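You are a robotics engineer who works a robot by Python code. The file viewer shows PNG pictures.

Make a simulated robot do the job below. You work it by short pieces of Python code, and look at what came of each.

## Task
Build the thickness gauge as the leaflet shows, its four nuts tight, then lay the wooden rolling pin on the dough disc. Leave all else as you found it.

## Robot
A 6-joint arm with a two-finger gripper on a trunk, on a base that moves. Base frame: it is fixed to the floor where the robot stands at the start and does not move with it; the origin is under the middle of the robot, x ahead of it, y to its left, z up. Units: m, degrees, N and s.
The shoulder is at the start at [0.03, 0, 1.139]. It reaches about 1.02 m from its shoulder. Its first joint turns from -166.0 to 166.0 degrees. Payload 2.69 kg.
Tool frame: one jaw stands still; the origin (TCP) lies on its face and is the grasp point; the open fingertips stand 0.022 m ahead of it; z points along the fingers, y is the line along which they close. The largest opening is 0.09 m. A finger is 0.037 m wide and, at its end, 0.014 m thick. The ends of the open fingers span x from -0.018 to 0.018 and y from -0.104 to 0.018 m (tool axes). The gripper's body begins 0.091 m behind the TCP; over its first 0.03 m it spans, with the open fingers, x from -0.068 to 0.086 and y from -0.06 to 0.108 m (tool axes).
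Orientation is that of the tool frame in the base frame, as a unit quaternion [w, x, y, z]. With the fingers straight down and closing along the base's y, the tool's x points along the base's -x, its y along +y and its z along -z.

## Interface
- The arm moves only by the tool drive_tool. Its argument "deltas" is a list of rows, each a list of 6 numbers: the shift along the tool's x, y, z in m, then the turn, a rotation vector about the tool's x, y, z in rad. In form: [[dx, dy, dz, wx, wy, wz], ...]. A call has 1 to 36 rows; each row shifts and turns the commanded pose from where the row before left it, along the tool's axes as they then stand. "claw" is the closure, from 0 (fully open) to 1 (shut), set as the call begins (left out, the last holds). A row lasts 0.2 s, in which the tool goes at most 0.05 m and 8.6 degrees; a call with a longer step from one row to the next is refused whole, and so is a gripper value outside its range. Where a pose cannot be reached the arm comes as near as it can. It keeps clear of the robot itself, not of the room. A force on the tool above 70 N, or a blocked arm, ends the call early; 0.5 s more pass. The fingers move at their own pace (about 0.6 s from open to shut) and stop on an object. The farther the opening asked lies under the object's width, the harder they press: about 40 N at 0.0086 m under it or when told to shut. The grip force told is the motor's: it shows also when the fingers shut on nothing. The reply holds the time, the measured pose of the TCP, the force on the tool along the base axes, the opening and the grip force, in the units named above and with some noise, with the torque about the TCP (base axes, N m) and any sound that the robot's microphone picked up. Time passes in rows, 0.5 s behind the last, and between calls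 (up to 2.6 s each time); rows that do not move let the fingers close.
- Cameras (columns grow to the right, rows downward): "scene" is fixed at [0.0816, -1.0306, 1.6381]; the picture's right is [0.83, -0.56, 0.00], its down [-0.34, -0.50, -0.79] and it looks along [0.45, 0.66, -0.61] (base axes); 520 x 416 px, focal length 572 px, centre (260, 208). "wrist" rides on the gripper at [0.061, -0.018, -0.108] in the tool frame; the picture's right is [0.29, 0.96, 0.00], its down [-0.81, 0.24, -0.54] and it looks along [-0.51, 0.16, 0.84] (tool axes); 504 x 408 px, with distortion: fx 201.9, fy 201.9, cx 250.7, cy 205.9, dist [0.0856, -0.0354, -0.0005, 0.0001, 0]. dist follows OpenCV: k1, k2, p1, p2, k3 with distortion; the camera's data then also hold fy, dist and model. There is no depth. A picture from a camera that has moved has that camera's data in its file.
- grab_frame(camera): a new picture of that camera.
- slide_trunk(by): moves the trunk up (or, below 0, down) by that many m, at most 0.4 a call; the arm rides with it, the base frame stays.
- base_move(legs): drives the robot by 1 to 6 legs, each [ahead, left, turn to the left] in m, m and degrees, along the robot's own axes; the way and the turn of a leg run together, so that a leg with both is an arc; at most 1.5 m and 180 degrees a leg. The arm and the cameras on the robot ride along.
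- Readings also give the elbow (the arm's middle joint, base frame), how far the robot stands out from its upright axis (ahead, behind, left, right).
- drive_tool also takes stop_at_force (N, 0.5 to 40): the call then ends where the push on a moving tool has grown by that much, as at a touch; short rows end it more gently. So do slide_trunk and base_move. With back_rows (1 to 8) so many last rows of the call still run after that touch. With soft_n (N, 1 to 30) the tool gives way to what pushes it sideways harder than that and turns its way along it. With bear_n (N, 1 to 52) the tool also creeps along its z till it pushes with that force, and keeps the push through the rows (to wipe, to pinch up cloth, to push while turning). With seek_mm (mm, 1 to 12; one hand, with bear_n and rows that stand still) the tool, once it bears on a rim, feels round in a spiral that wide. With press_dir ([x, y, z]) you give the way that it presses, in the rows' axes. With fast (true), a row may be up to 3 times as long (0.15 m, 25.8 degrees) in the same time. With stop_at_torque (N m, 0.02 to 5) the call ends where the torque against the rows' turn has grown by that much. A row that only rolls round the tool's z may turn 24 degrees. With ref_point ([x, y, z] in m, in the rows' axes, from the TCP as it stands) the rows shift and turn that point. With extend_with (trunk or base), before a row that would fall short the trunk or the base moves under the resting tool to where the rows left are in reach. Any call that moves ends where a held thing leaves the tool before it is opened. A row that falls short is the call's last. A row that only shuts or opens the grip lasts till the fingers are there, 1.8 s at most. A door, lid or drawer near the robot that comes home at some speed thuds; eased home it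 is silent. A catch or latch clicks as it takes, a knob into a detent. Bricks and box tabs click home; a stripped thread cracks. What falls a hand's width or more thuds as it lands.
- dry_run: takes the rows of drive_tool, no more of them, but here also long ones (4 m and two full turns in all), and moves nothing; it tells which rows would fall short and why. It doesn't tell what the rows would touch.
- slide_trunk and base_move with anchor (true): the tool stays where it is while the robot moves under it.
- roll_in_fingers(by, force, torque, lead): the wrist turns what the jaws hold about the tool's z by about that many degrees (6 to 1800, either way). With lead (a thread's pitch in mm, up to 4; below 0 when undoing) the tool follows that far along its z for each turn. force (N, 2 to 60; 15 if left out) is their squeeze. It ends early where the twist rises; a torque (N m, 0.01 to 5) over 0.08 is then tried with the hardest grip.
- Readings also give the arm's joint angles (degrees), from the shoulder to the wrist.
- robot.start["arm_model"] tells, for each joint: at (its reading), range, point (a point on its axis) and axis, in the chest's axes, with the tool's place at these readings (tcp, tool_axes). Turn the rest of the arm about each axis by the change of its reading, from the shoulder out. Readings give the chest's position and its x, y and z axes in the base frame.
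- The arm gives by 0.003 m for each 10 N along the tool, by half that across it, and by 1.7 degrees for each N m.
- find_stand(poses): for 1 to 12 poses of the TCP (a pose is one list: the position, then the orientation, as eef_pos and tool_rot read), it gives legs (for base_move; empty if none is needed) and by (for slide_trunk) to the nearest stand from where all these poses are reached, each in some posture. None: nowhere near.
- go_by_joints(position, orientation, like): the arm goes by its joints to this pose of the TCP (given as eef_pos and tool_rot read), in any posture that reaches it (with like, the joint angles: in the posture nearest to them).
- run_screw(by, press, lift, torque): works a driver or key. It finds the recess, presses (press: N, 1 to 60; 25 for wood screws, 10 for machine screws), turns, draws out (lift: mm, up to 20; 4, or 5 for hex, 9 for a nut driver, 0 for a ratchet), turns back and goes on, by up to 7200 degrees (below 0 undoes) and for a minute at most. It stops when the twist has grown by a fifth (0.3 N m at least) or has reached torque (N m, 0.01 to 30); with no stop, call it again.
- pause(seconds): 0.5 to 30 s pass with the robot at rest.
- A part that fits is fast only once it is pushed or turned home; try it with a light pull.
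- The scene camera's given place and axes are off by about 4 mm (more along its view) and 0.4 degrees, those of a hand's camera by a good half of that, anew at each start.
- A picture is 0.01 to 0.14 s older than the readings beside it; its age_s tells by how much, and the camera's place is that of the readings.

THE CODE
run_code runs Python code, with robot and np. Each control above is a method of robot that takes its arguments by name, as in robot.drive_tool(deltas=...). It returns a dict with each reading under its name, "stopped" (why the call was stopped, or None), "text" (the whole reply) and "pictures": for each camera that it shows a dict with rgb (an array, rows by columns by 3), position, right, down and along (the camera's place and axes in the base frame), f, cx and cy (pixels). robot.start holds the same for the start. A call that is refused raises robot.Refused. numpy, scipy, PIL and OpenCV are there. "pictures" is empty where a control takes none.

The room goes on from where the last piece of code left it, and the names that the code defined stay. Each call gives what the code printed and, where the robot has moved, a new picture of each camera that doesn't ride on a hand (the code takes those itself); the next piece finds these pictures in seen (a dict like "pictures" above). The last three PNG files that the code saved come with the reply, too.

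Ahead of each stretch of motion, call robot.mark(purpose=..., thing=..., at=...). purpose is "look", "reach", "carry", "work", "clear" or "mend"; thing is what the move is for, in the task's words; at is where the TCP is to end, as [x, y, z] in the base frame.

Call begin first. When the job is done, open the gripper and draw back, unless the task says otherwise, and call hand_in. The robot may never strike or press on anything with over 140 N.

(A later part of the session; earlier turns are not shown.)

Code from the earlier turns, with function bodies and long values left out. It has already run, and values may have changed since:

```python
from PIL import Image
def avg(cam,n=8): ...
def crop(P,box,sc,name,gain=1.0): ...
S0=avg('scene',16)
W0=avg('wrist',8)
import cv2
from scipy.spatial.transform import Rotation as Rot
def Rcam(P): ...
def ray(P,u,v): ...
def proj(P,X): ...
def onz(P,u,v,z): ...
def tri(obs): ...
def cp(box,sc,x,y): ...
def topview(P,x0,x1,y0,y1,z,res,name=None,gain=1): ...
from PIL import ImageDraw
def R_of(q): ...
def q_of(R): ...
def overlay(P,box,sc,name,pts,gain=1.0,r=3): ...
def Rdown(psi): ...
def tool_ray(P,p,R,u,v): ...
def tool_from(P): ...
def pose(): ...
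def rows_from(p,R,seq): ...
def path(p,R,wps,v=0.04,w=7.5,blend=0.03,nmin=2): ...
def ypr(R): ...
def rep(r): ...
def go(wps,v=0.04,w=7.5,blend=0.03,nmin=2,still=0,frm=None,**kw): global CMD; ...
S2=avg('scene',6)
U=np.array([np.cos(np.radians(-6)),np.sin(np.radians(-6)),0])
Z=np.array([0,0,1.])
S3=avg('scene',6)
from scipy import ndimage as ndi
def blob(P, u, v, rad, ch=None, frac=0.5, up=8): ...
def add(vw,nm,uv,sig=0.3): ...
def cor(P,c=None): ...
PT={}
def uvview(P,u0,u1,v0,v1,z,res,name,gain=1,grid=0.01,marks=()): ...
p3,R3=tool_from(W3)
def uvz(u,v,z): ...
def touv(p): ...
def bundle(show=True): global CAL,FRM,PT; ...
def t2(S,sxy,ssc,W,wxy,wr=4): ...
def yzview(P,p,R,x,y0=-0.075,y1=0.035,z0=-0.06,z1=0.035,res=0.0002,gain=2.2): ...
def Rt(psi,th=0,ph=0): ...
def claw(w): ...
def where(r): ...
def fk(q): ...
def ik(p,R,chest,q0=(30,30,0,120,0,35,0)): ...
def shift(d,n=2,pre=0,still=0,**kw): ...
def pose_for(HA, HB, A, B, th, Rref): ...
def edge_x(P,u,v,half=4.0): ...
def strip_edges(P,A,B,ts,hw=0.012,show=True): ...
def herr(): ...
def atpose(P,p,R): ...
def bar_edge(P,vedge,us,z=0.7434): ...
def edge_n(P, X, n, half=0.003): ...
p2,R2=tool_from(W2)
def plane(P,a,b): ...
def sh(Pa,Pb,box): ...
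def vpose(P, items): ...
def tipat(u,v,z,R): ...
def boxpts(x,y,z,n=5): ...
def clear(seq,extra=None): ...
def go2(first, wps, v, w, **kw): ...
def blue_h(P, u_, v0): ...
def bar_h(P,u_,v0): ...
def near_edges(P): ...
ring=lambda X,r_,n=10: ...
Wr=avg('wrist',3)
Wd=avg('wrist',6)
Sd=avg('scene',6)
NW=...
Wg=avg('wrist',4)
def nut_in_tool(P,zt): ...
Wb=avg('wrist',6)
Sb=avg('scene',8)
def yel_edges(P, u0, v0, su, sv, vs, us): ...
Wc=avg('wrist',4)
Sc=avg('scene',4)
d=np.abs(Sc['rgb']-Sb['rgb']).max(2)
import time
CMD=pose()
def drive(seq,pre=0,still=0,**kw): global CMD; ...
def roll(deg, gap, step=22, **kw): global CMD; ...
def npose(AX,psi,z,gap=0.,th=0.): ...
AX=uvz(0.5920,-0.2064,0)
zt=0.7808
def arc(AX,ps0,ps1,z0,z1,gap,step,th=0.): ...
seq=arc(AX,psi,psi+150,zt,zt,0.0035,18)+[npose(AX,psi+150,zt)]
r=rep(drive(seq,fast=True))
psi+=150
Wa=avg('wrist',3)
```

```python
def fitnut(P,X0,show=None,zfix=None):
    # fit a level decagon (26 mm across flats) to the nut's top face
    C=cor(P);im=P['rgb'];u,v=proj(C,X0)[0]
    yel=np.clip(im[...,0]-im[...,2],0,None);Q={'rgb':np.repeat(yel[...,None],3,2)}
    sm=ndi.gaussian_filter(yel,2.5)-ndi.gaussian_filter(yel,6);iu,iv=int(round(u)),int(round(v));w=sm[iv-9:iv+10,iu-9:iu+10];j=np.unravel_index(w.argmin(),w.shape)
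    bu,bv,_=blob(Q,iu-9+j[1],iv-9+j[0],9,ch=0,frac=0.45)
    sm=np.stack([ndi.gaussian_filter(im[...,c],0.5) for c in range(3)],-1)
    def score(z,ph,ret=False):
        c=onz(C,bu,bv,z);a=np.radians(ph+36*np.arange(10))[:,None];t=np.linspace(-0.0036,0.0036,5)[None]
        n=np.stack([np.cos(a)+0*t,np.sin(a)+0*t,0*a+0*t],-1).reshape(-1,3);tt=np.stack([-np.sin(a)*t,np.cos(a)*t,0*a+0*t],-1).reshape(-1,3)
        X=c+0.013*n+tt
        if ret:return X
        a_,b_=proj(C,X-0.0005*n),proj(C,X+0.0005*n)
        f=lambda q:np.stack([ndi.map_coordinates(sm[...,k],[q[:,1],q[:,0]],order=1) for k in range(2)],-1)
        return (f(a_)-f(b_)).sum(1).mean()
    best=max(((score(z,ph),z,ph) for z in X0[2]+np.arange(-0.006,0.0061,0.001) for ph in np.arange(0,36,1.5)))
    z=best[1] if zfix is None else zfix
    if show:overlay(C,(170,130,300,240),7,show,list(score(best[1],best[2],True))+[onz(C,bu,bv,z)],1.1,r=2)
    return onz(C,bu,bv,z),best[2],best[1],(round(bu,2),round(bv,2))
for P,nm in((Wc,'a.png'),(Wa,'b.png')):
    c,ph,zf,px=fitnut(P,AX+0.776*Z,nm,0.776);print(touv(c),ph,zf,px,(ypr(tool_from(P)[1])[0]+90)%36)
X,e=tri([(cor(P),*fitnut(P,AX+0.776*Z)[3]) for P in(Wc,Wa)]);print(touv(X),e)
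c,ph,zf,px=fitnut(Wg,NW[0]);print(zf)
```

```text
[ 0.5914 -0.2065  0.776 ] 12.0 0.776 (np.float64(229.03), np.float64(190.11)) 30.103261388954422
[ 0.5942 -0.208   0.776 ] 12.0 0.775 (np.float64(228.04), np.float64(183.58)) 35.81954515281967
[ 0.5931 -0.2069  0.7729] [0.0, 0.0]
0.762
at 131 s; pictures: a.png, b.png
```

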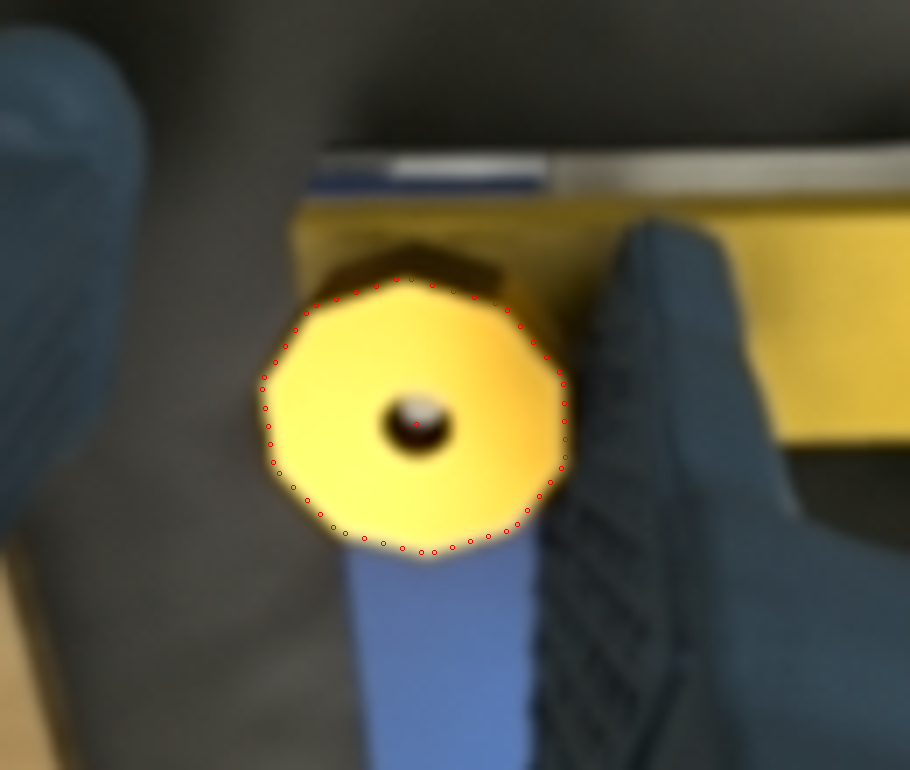

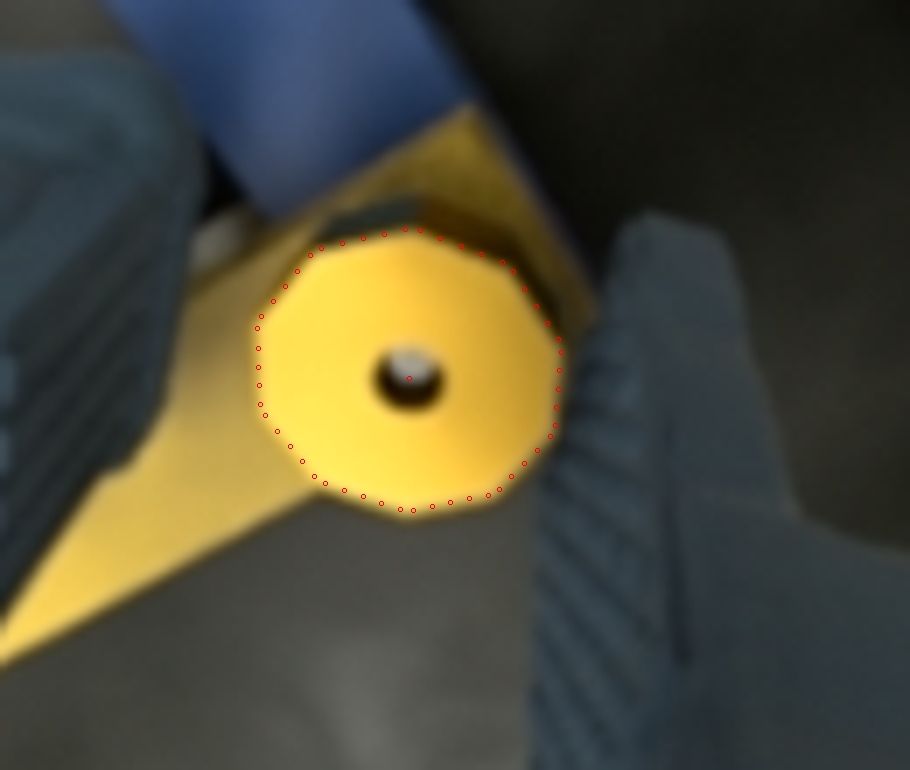

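```python
AX=uvz(0.5934,-0.2064,0)
r=drive([npose(AX,psi,zt)])
r=rep(drive([npose(AX,psi,zt-0.0007)]+arc(AX,psi,psi-300,zt-0.0007,zt-0.0015,0,15),pre=1,still=2,claw=claw(0.022),fast=True));psi-=300;zt-=0.0015;print(r['joint angles'],touv(CMD[0]));where(r)
Wa=avg('wrist',3);c,ph,zf,px=fitnut(Wa,AX+0.775*Z,'a.png');print(touv(c),ph,zf,px)
```

```text
t 136.8 stop None pos [ 0.5691 -0.2811  0.781 ] ypr [-173.92    0.07    0.4 ] F [0.4, 0.8, -0.5] T [0.0, -0.03, -0.02] w 0.0246 ff 11.2
    {'mean force': [-0.66, 1.36, -0.46], "joints allow a turn about the tool's z of": [20.0, -320.0]}
[27.0, 17.5, 0.0, 131.0, -0.4, 31.1, 147.5] [ 0.5961 -0.2189  0.7793]
uv [ 0.5953 -0.2201  0.781 ] [ 0.5951 -0.2191  0.7805]
[ 0.5938 -0.2079  0.774 ] 30.0 0.774 (np.float64(232.44), np.float64(184.89))
at 137 s; pictures: scene, a.png
```

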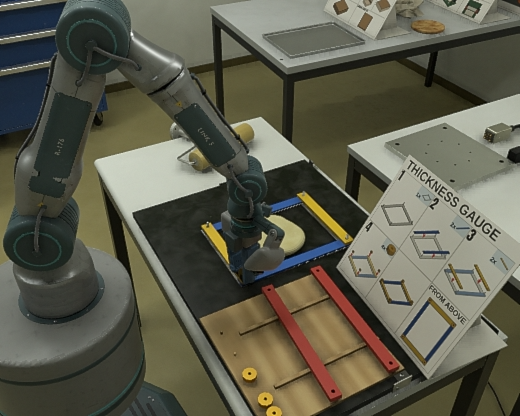

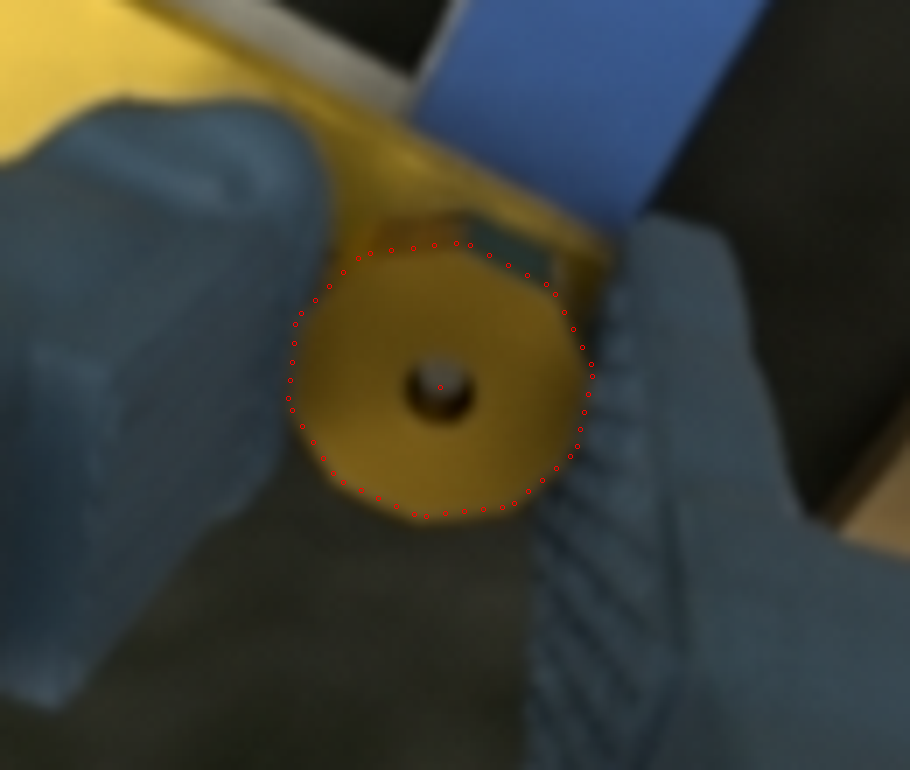

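```python
def stroke(back,fwd,dz,th=0.,grip=0.0205,step=18,th0=None,zback=None,**kw):
    global psi,zt
    th0=th if th0 is None else th0;zb=zt if zback is None else zback
    seq=[npose(AX,psi,zt,0.0035,th0)]+arc(AX,psi,psi+back,zt,zb,0.0035,22,th)+[npose(AX,psi+back,zb,0,th)]
    r=drive(seq,pre=1,claw=claw(0.035),fast=True);psi+=back;zt=zb
    if r['stopped']:rep(r);return r
    Wo=avg('wrist',2)
    r=rep(drive(arc(AX,psi,psi-fwd,zt,zt-dz,0,step,th),pre=1,still=2,claw=claw(grip),fast=True,**kw));psi-=fwd;zt-=dz
    if r['stopped']:
        y=ypr(CMD[1])[0];psi=y+360*np.round((psi+fwd/2-y)/360)
    r['Wo']=Wo;return r
ims=[]
for back,fwd in((288,302),(324,324)):
    r=stroke(back,fwd,0.0009)
    Wa=avg('wrist',3)
    for P in(r['Wo'],Wa):
        c,ph,zf,px=fitnut(P,AX+0.773*Z);print('  ',touv(c),ph,zf,px,'zt',zt);ims.append(np.array(crop(P,(195,150,265,220),6,'c.png',1.3)))
    if r['stopped']:break
Image.fromarray(np.hstack(ims)).save('c.png')
```

```text
t 145.6 stop None pos [ 0.5662 -0.2803  0.7802] ypr [171.87   0.32   0.32] F [0.0, -1.7, 0.0] T [-0.13, 0.01, 0.0] w 0.0257 ff 23.1
    {'mean force': [0.46, -2.67, 0.04], "joints allow a turn about the tool's z of": [10.0, -330.0]}
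   [ 0.593  -0.2071  0.773 ] 28.5 0.773 (np.float64(230.27), np.float64(186.25)) zt 0.7784000000000001
   [ 0.5933 -0.2068  0.774 ] 15.0 0.774 (np.float64(231.25), np.float64(186.12)) zt 0.7784000000000001
t 155.0 stop None pos [ 0.5678 -0.2809  0.7786] ypr [171.6    0.87   0.15] F [3.5, -1.3, 0.3] T [-0.01, -0.08, 0.02] w 0.0206 ff 0.0
    {'mean force': [5.58, -2.21, -0.31], "joints allow a turn about the tool's z of": [10.0, -330.0]}
   [ 0.6024 -0.2022  0.771 ] 16.5 0.771 (np.float64(219.57), np.float64(174.26)) zt 0.7775000000000001
   [ 0.6014 -0.2066  0.779 ] 16.5 0.779 (np.float64(231.46), np.float64(181.34)) zt 0.7775000000000001
at 155 s; pictures: scene, c.png
```

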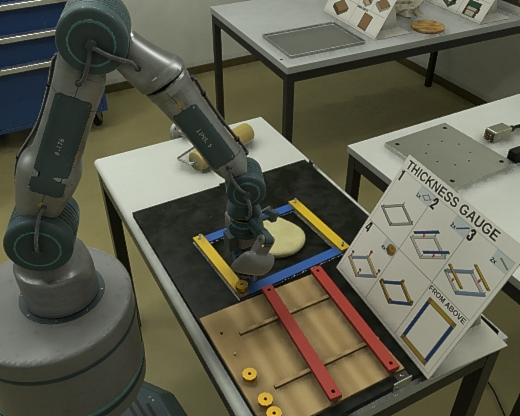

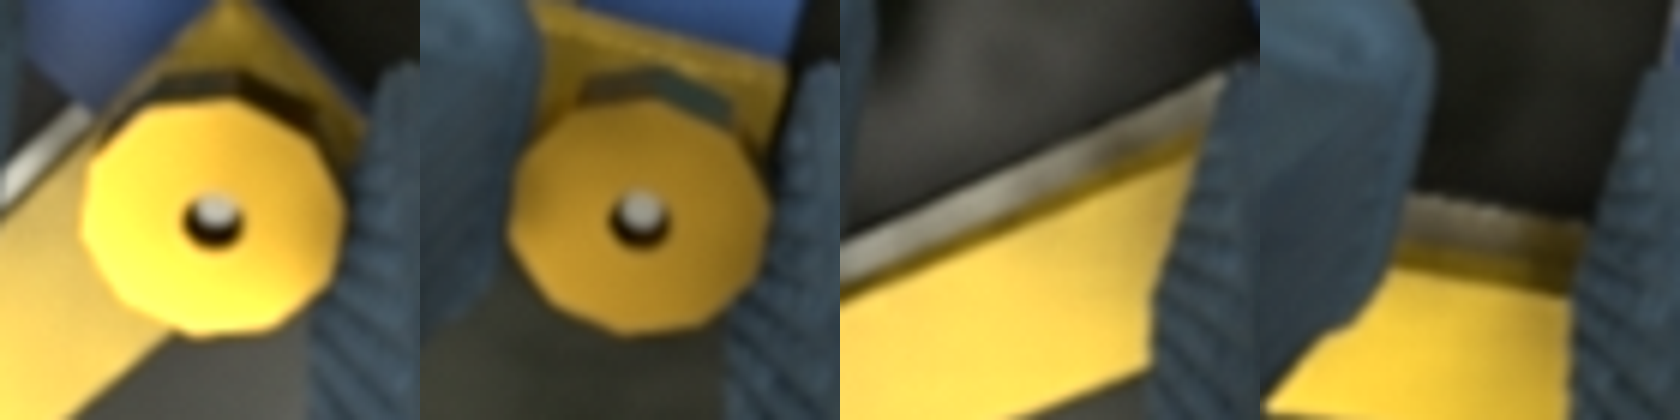

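```python
Sx=avg('scene',8);crop(Sx,(180,180,370,320),7,'a.png',1.4)
crop(Wa,(0,0,504,408),2,'b.png',1.3);crop(r['Wo'],(0,0,504,408),2,'c.png',1.3)
pw,Rw=tool_from(r['Wo']);print(touv(pw),ypr(Rw));print(r['text'])
```

```text
[ 0.5858 -0.2163  0.7805] [136.3478   0.4345   0.2422]
clock: 155.0
eef_pos: [0.5676, -0.2802, 0.7792]
tool_rot: [0.003, 0.997, -0.074, 0.007]
wrist_force: [3.5, -1.3, 0.3]
mean force: [5.58, -2.21, -0.31]
torque: [-0.01, -0.08, 0.02]
gripper_width: 0.0206
finger_force: 0.0
joint angles: [27.4, 17.5, 0.0, 131.5, 0.2, 30.0, 160.9]
elbow: [0.3624, -0.1736, 1.3174]
joints allow a turn about the tool's z of: [10.0, -330.0]
trunk travel left (down, up): [-0.013, 0.527]
robot x, y, heading: [0.1878, -0.1047, 0.1]
stands out: [0.466, 0.27, 0.27, 0.295]
chest position: [0.1923, -0.103, 0.9439]
chest axes: [[1.0, 0.0019, -0.0026], [-0.0019, 1.0, 0.001], [0.0026, -0.001, 1.0]]
at 155 s; pictures: a.png, b.png, c.png
```

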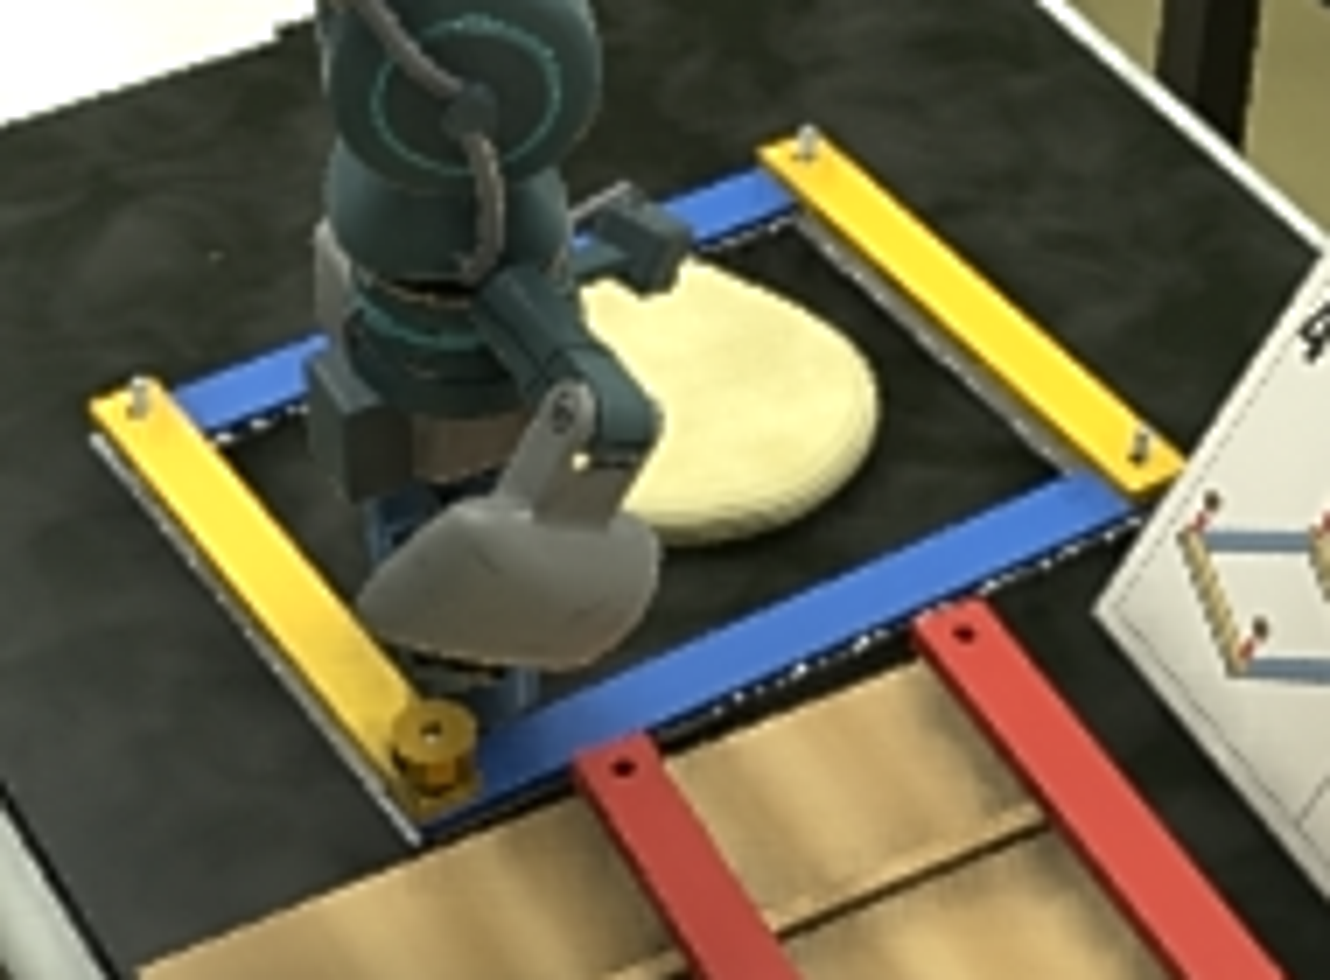

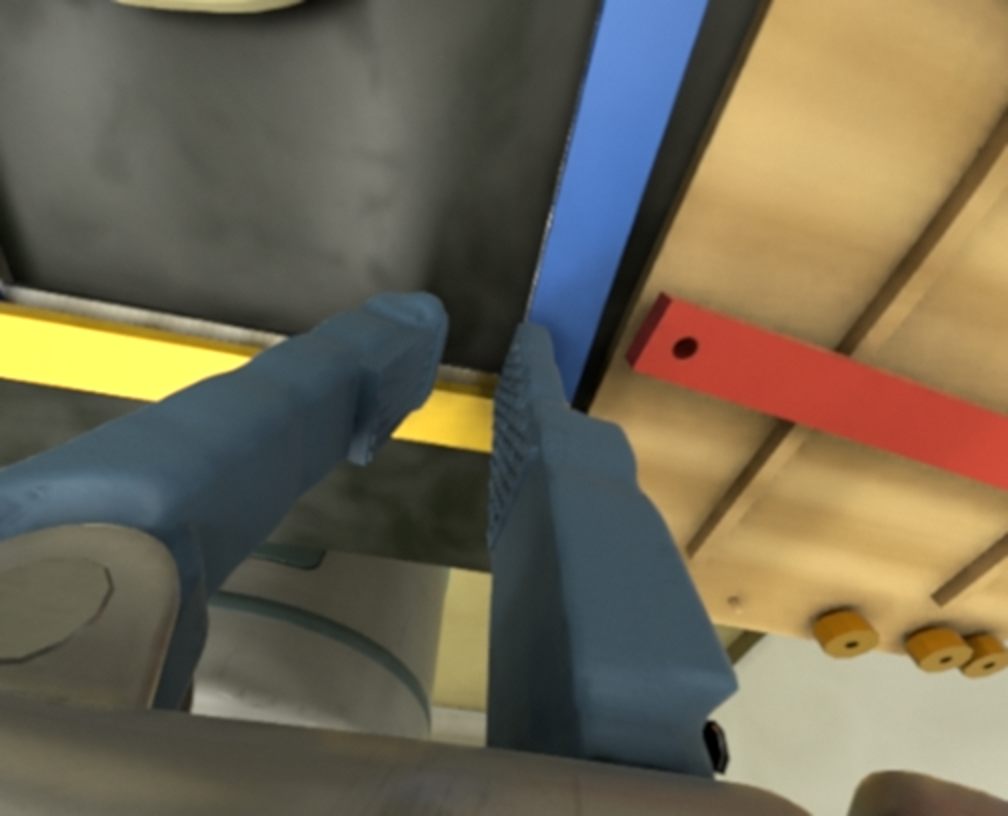

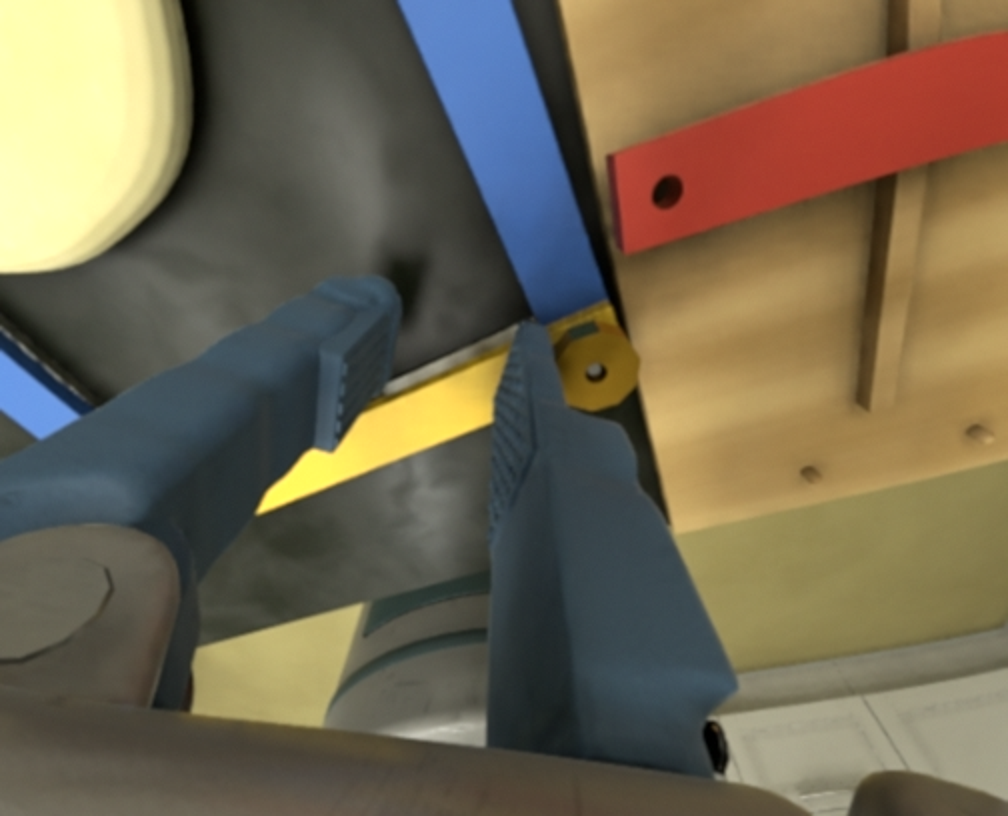

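```python
C=cor(Sx)
for k,xy in(('NL',(137,385)),('FL',(808,132)),('FR',(1143,433))): print(k,touv(onz(C,*cp((180,180),7,*xy),0.7706)),touv(PT['t'+k]))
print('nut',touv(onz(C,*cp((180,180),7,433,729),0.7735)))
print('dough',sh(S0,Sx,(283,222,311,258)))
d=np.abs(Sx['rgb']-Sb['rgb']).max(2)
Image.fromarray(np.clip(d*4,0,255).astype(np.uint8)).crop((180,180,420,416)).resize((960,944),Image.BICUBIC).save('a.png')
# yellow top height from its apparent width in the wrist pictures
def ywidth(P,u0,vs,z):
    return [round((edge_n(P,uvz(u0+0.012,v_,z),U,0.003)-edge_n(P,uvz(u0-0.012,v_,z),U,0.003))*1e3,2) for v_ in vs]
print(ywidth(Wr,0.866,(-0.005,-0.02,-0.035,-0.045),0.756))
def yel_h(P,u0,v_):
    C=cor(P);hs=np.linspace(0.005,0.045,161);uv=proj(C,np.array([uvz(u0,v_,0.7434+h) for h in hs]));return ndi.map_coordinates(P['rgb'][...,0],[uv[:,1],uv[:,0]],order=1)
X,e=tri([(cor(Sb),*cp((215,215),12,335,812)),(cor(Wb),*cp((170,100),8,458,262))]);print(touv(X),e)
X,e=tri([(cor(Sb),*cp((215,215),12,450,765)),(cor(Wb),*cp((170,100),8,414,468))]);print(touv(X),e)
```

```text
NL [ 0.5579 -0.045   0.7706] [ 0.5942 -0.0121  0.7706]
FL [ 0.8299 -0.0308  0.7706] [ 0.8658 -0.0132  0.7706]
FR [ 0.8399 -0.2262  0.7706] [ 0.865  -0.2091  0.7706]
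nut [ 0.57   -0.2386  0.7735]
dough [0.21 0.36]
[np.float64(24.06), np.float64(24.13), np.float64(26.68), np.float64(26.41)]
[ 0.581  -0.2212  0.7573] [0.0002, 0.0002]
[ 0.6048 -0.2211  0.7579] [0.0001, 0.0001]
at 155 s; pictures: a.png
```

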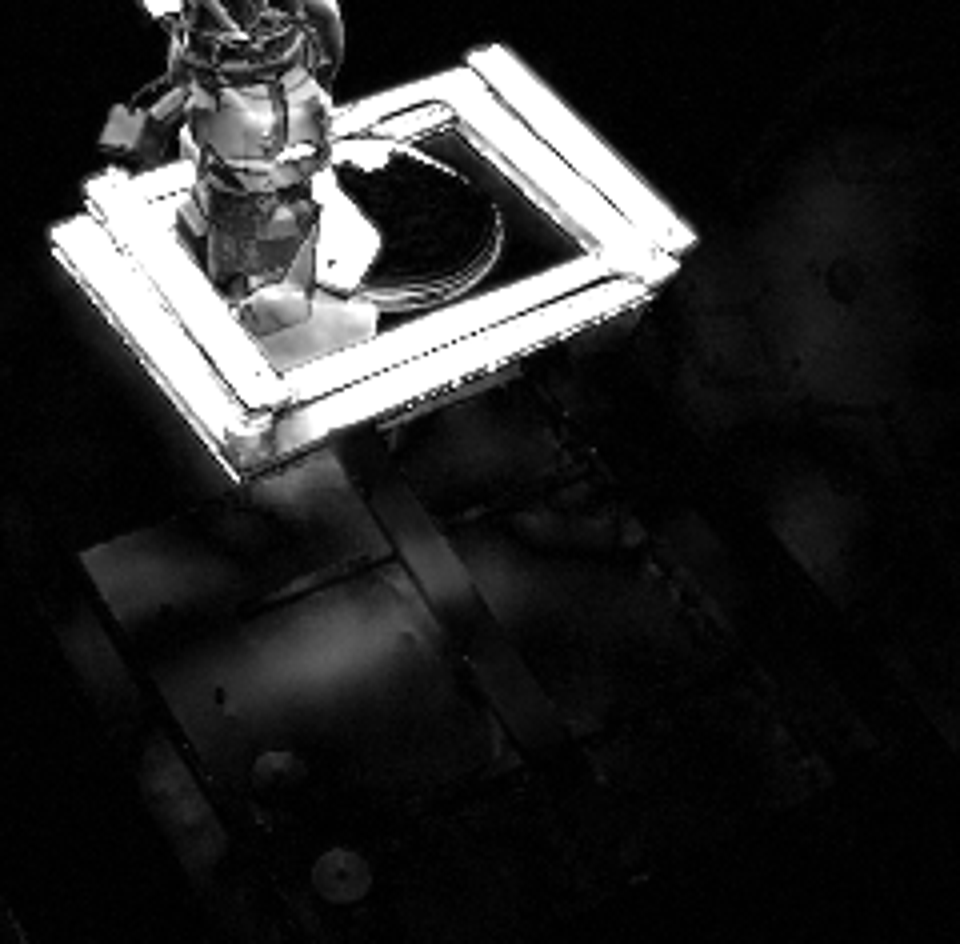

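```python
ch=np.array(r['chest position'])
def npose(AX,psi,z,gap=0.,th=0.):
    R=Rt(psi,th);p=AX+Rt(psi)[:,1]*(0.0125+gap-0.011*np.tan(np.radians(th)));p[2]=z;return p,R
RNG={}
for k in('NR','NL','FL','FR'):
    ax=PT['t'+k]*[1,1,0];az=np.degrees(np.arctan2(ax[1]+0.103,ax[0]-0.219));ok=[];out=[]
    for ps in np.arange(-220,221,10):
        pp=npose(ax,ps,0.783,0,12);q,c=ik(*pp,ch,(-az,25,0,110,0,40,az-ps))
        cl=clear([pp])[0];cl0=clear([npose(ax,ps,0.783,0,0)])[0]
        out.append((int(ps),int(q[3]),int(q[4]),int(q[5]),int(q[6]),int(cl*1e3),int(cl0*1e3)))
    print(k,[o for o in out if abs(o[4])<180 and (k=='FR' or abs(o[4])>150 or o[0]%60==0)])
```

```text
NR [(-170, 135, -25, 25, 172, 175, 175), (-160, 136, -25, 23, 161, 171, 171), (-120, 138, -4, 16, 99, 168, 138), (-60, 135, 25, 25, 7, 151, 133), (0, 129, 16, 39, -44, 177, 177), (60, 125, 1, 45, -87, 156, 156), (120, 128, -14, 41, -129, 157, 165), (150, 131, -21, 35, -152, 164, 169), (160, 132, -23, 33, -160, 171, 172), (170, 133, -24, 30, -168, 175, 171), (180, 134, -25, 28, -178, 180, 172)]
NL [(-140, 138, -26, 24, 173, 258, 228), (-130, 138, -25, 22, 162, 249, 219), (-120, 139, -23, 19, 150, 240, 211), (-60, 140, 19, 17, 44, 278, 277), (0, 134, 23, 32, -21, 268, 269), (60, 129, 9, 42, -66, 266, 268), (120, 128, -7, 43, -108, 264, 267), (180, 133, -22, 34, -151, 280, 259), (190, 134, -23, 32, -159, 272, 245), (200, 136, -25, 29, -168, 264, 235), (210, 137, -26, 27, -177, 259, 230)]
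FL [(-160, 84, -15, 50, 173, 134, 110), (-150, 86, -15, 47, 163, 130, 110), (-140, 87, -14, 45, 152, 132, 117), (-120, 89, -10, 40, 129, 153, 142), (-60, 89, 10, 40, 51, 188, 201), (0, 81, 14, 56, -12, 171, 199), (60, 72, 6, 69, -64, 153, 165), (120, 72, -6, 69, -116, 194, 177), (170, 79, -14, 59, -159, 154, 130), (180, 81, -15, 56, -168, 153, 128), (190, 83, -15, 53, -177, 145, 118)]
FR [(-180, 82, -15, 52, 175, 3, 3), (-170, 83, -15, 49, 165, 3, 1), (-160, 85, -14, 46, 155, 1, 1), (-150, 86, -12, 44, 143, 1, 1), (-140, 87, -10, 42, 132, 2, 2), (-130, 88, -8, 40, 119, 2, 1), (-120, 88, -5, 39, 107, 1, 1), (-110, 89, -1, 38, 94, 1, 0), (-100, 89, 2, 38, 80, 3, 1), (-90, 88, 6, 39, 67, 1, 4), (-80, 88, 9, 41, 55, 1, 4), (-70, 87, 11, 43, 43, 1, 5), (-60, 86, 13, 45, 31, 1, 10), (-50, 84, 14, 47, 20, 1, 9), (-40, 83, 15, 50, 10, 1, 6), (-30, 81, 15, 53, 0, 2, 3), (-20, 79, 14, 56, -9, 1, 3), (-10, 77, 14, 59, -18, 1, 5), (0, 76, 13, 62, -27, 1, 6), (10, 74, 11, 64, -36, 0, 3), (20, 72, 10, 66, -45, 2, 4), (30, 71, 8, 68, -53, 2, 3), (40, 70, 6, 70, -62, 1, 4), (50, 69, 4, 71, -71, 1, 8), (60, 68, 2, 72, -79, 2, 2), (70, 68, 0, 73, -88, 0, 3), (80, 68, -2, 72, -96, 1, 1), (90, 68, -4, 72, -105, 0, 1), (100, 69, -6, 71, -114, 2, 0), (110, 70, -7, 69, -122, 8, 1), (120, 71, -9, 68, -131, 20, 1), (130, 73, -11, 65, -139, 18, 3), (140, 75, -12, 63, -148, 18, 5), (150, 76, -13, 60, -157, 22, 4), (160, 78, -14, 58, -166, 22, 5), (170, 80, -15, 55, -175, 13, 7)]
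at 155 s; pictures: none, as the robot has not moved
```

```python
def cyl(r_,z0,z1,cx=0,cy=0): return np.array([[cx+r_*np.cos(a),cy+r_*np.sin(a),z] for a in np.arange(0,6.28,.3) for z in np.linspace(z0,z1,6)])
PARTS=[boxpts((-.02,.02),(-.065,.025),(-.09,.022)),boxpts((-.027,.027),(-.064,.03),(-.145,-.09)),boxpts((.045,.087),(-.042,0.0),(-.145,-.097)),boxpts((-.05,-.02),(-.018,.02),(-.14,-.095)),boxpts((-.07,-0.015),(.04,.11),(-.215,-.09)),cyl(.04,-.2,-.13),cyl(.055,-.29,-.2)]
def hullov(P,p,R,box,sc):
    im=crop(P,box,sc,'c.png',1.6);d=ImageDraw.Draw(im)
    for q in PARTS:
        uv=(proj(cor(P),p+q@R.T)+0.5-box[:2])*sc;h=cv2.convexHull(uv.astype(np.float32))[:,0];d.polygon([tuple(x) for x in h],outline=(255,0,0))
    return np.array(im)
def around(P,p,R):
    u,v=proj(cor(P),p+0.13*Z)[0].astype(int);return hullov(P,p,R,(u-65,v-75,u+65,v+75),4)
px_,Rx_=pose()
Image.fromarray(np.vstack([np.hstack([around(S0,*tool_from(W0)),around(S2,p2,R2),around(S3,p3,R3)]),np.hstack([around(Sx,px_,Rx_),around(Sb,*tool_from(Wb)),around(Sd,*tool_from(Wd))])])).save('a.png')
uvview(cor(S0),0.57,0.89,-0.24,0.02,0.748,0.0003,'b.png',1.1,grid=0.02)
```

```text
at 155 s; pictures: c.png, a.png, b.png
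```

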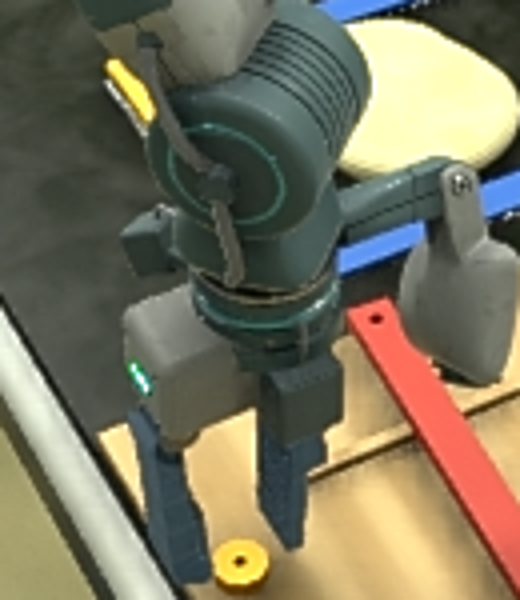

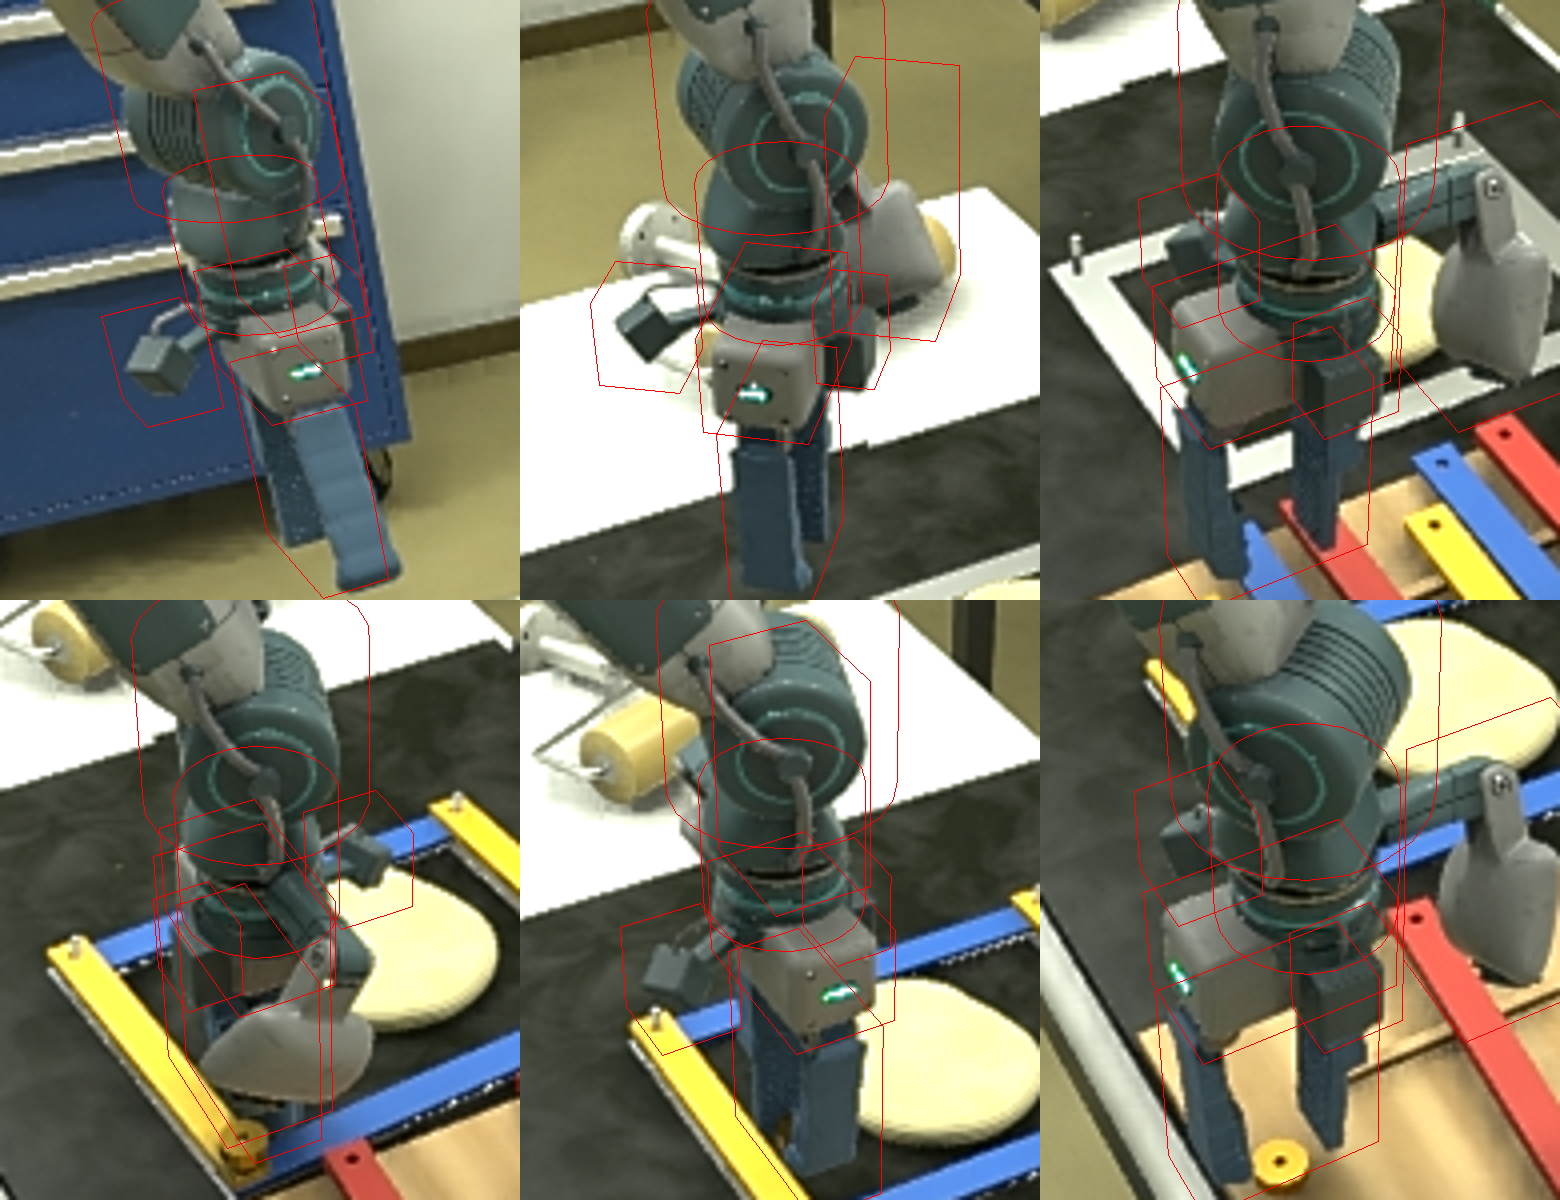

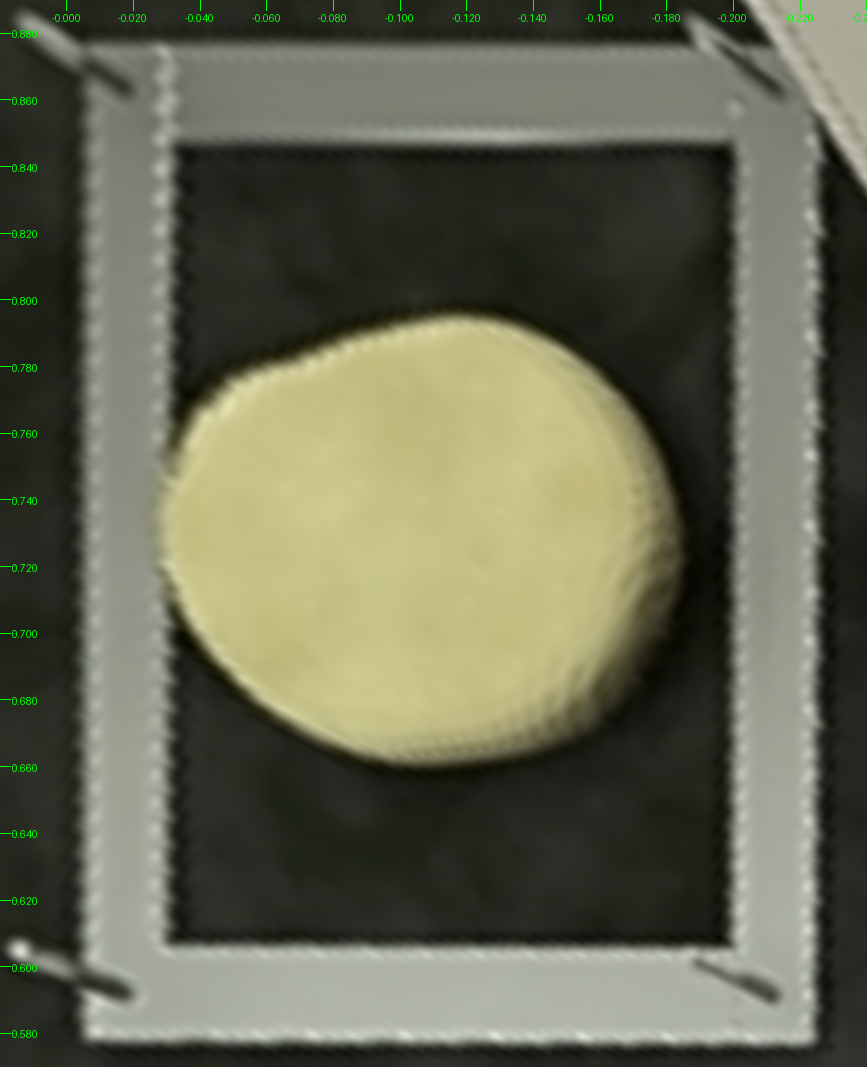

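```python
def densify(x,y,z): return boxpts(x,y,z,8)
HAND=np.vstack([densify((-.019,.019),(-.06,.025),(-.09,.022)),densify((-.025,.025),(-.062,.03),(-.145,-.09)),densify((.045,.086),(-.04,0.0),(-.14,-.097)),densify((-.048,-.02),(-.016,.02),(-.14,-.095)),densify((-.068,-0.015),(.04,.108),(-.2,-.091)),cyl(.038,-.2,-.13),cyl(.053,-.29,-.2)])
pss=np.arange(-180,171,15);print(pss)
for u_,v_ in((0.835,-0.2),(0.82,-0.2),(0.81,-0.2)):
    for th in(0,12): print(u_,v_,th,(clear([npose(uvz(u_,v_,0),ps,0.783,0,th) for ps in pss])*1e3).astype(int))
```

```text
[-180 -165 -150 -135 -120 -105  -90  -75  -60  -45  -30  -15    0   15   30   45   60   75   90  105  120  135  150  165]
0.835 -0.2 0 [27  2  0  1  1  0 10 28 22 18 16 19 18 16 19 22 27 19  3  1  1  8 26 28]
0.835 -0.2 12 [27 21  1  1  1  2  6 18 23 15  9  6  2  5  3  4  8  1  1  1 14 28 31 30]
0.82 -0.2 0 [26 15  2  0  1  2  9 27 25 17 15 18 16 16 18 24 30 31 14  1  4  7 25 28]
0.82 -0.2 12 [25 23 14  2  1  1  8 18 24 17 13  9  8 10  9  7 17  8  1  2  8 24 25 28]
0.81 -0.2 0 [27 24  3  0  1  1  8 26 29 19 15 17 17 15 17 23 32 40 23  6  8  8 24 27]
0.81 -0.2 12 [26 22 22  6  1  1  9 20 26 19 15 12 12 13 11 13 18 16  1  2  7 24 23 26]
at 155 s; pictures: none, as the robot has not moved
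```

```python
p,R=pose();CMD=(p,R)
AX=uvz(0.5695,-0.2392,0);psi=-188
robot.mark(purpose='mend',thing='thickness gauge',at=[float(x) for x in uvz(0.578,-0.212,0.784)])
seq=[(p+np.array([0.003,-0.0005,0.0]),R),(p+np.array([0.004,-0.0005,0.012]),R),(p+np.array([0.004,-0.0005,0.028]),R)]
n=17
for i in range(1,n+1):
    t=i/n;ax=uvz(0.597,-0.207,0)*(1-t)+AX*t;seq.append(npose(ax,-188+328*t,0.808,0.0035,12*t))
print(robot.dry_run(deltas=rows_from(*CMD,seq))['text'])
r=drive(seq[:3]);r=rep(drive(seq[3:],still=3,claw=claw(0.035),fast=True));psi=140;print(r['joint angles']);where(r);print(touv(CMD[0]))
Wa=avg('wrist',4);c,ph,zf,px=fitnut(Wa,AX+0.7735*Z,'a.png',0.7735);print(touv(c),ph,zf,px)
Sx=avg('scene',6);crop(Sx,(180,180,370,320),6,'b.png',1.4)
```

```text
every row is in reach
t 160.1 stop None pos [ 0.5312 -0.307   0.8085] ypr [140.35  -0.62  12.43] F [0.1, 0.3, -0.1] T [0.03, 0.02, 0.0] w 0.0345 ff 0.1
    {'mean force': [-0.07, -0.08, -0.04], "joints allow a turn about the tool's z of": [320.0, -20.0]}
[26.0, 14.1, 0.0, 131.2, -18.8, 39.8, -151.2]
uv [ 0.5604 -0.2498  0.8085] [ 0.5601 -0.2504  0.8093]
[ 0.5619 -0.2505  0.808 ]
[ 0.5705 -0.2396  0.7735] 33.0 0.7745 (np.float64(223.3), np.float64(163.45))
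at 160 s; pictures: scene, a.png, b.png
```

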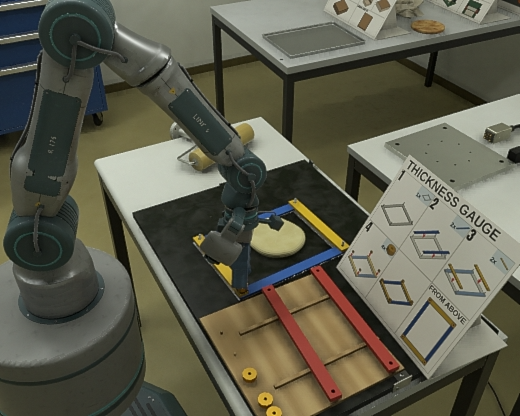

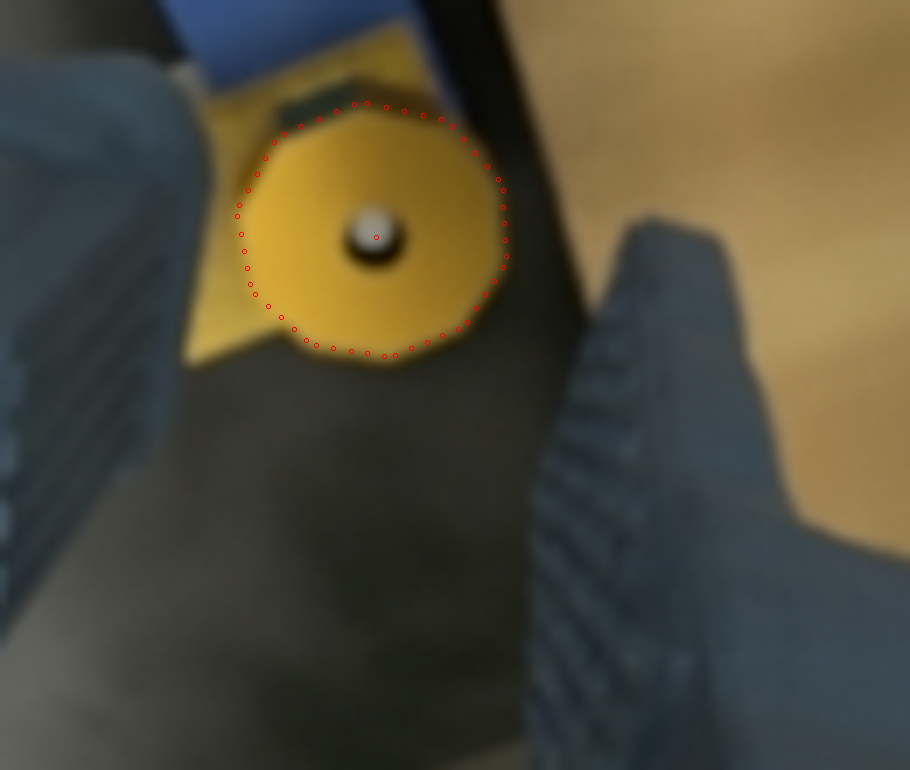

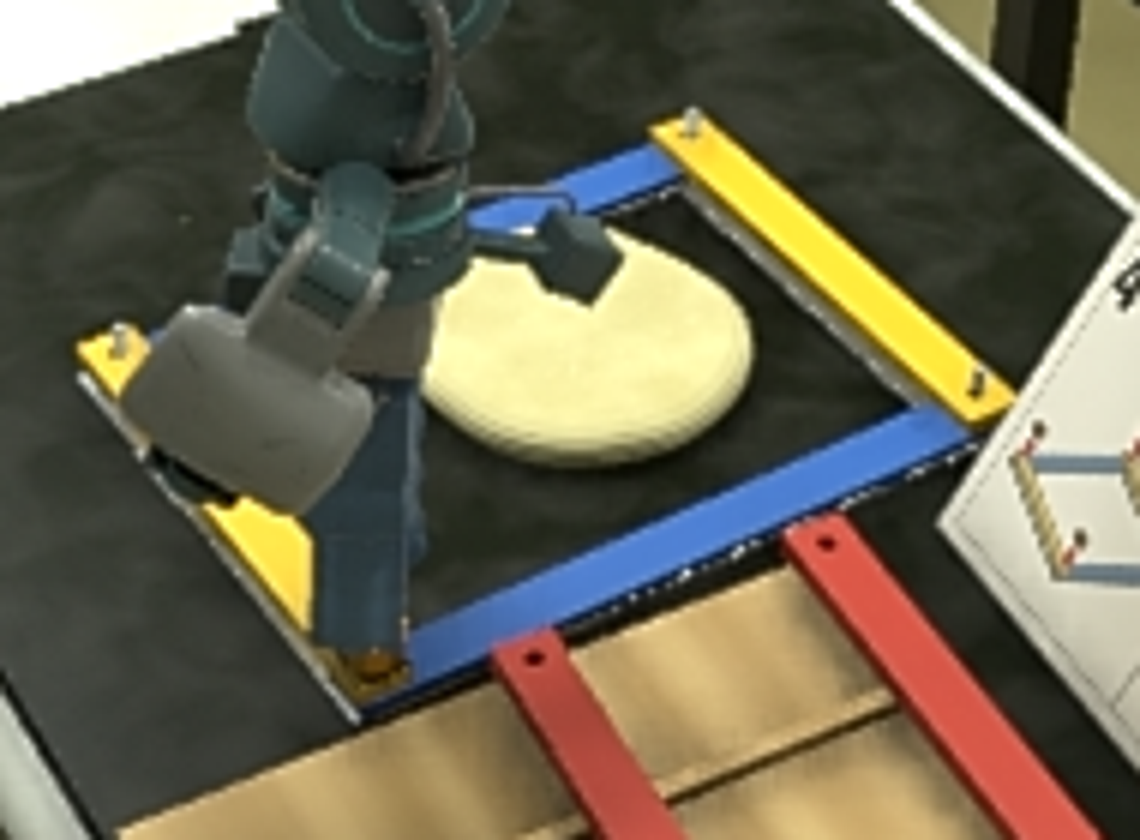

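```python
def npose(AX,psi,z,gap=0.,th=0.):
    R=Rt(psi,th);p=AX+Rt(psi)[:,1]*(0.0125+gap-0.0145*np.tan(np.radians(th)));p[2]=z;return p,R
CMD=(pose()[0],CMD[1]);AX=c*[1,1,0];zt=0.7885
seq=path(*CMD,[npose(AX,psi,0.797,0.003,12),npose(AX,psi,zt+0.001,0.0025,12),npose(AX,psi,zt,0,12)],0.006,5,0.001)
r=drive(seq,stop_at_force=6);rep(r)
Wo=avg('wrist',2);crop(Wo,(170,130,300,240),5,'c.png',1.4)
r=rep(drive([],still=2,claw=claw(0.021)))
Wa=avg('wrist',4);c,ph,zf,px=fitnut(Wa,AX+0.7735*Z,'a.png',0.7735);print(touv(c),ph,zf,px)
if r['finger_force']>6:
    AX=uvz(0.579,-0.212,0)
    r=rep(drive(path(*CMD,[npose(AX,psi,zt,0,12)],0.005),still=2,stop_at_force=15));where(r)
    Wa=avg('wrist',4);c,ph,zf,px=fitnut(Wa,AX+0.7735*Z,'a.png',0.7735);print(touv(c),ph,zf,px)
Sx=avg('scene',6);crop(Sx,(180,180,370,320),6,'b.png',1.4)
```

```text
t 161.6 stop None pos [ 0.5347 -0.3049  0.7914] ypr [140.26  -0.65  12.53] F [-0.3, -0.5, -0.1] T [0.0, 0.03, 0.0] w 0.0345 ff 0.1
    {"joints allow a turn about the tool's z of": [320.0, -20.0]}
t 162.3 stop None pos [ 0.5358 -0.3044  0.7894] ypr [140.64  -0.58  12.74] F [-0.3, -1.8, 1.0] T [-0.09, 0.07, -0.01] w 0.0247 ff 17.5
    {'mean force': [-0.89, -1.69, 0.2], "joints allow a turn about the tool's z of": [320.0, -20.0]}
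[ 0.5701 -0.2392  0.7735] 31.5 0.7735 (np.float64(232.51), np.float64(180.81))
t 163.9 stop stopped in row 5: the force on the tool changed by as much as was asked; the commanded pose now lies on the row's line, as far along as the tool got pos [ 0.54   -0.2948  0.7895] ypr [140.68  -0.79  12.93] F [1.2, 3.7, 3.3] T [-0.01, 0.06, 0.02] w 0.0247 ff 17.0
    {"joints allow a turn about the tool's z of": [320.0, -20.0], 'stopped in row 5': "the force on the tool changed by as much as was asked; the commanded pose now lies on the row's line, as far along as the tool got"}
uv [ 0.5678 -0.2368  0.7895] [ 0.5669 -0.2362  0.7902]
[ 0.5786 -0.2144  0.7735] 34.5 0.7695 (np.float64(207.54), np.float64(181.73))
at 164 s; pictures: scene, c.png, a.png, b.png
```

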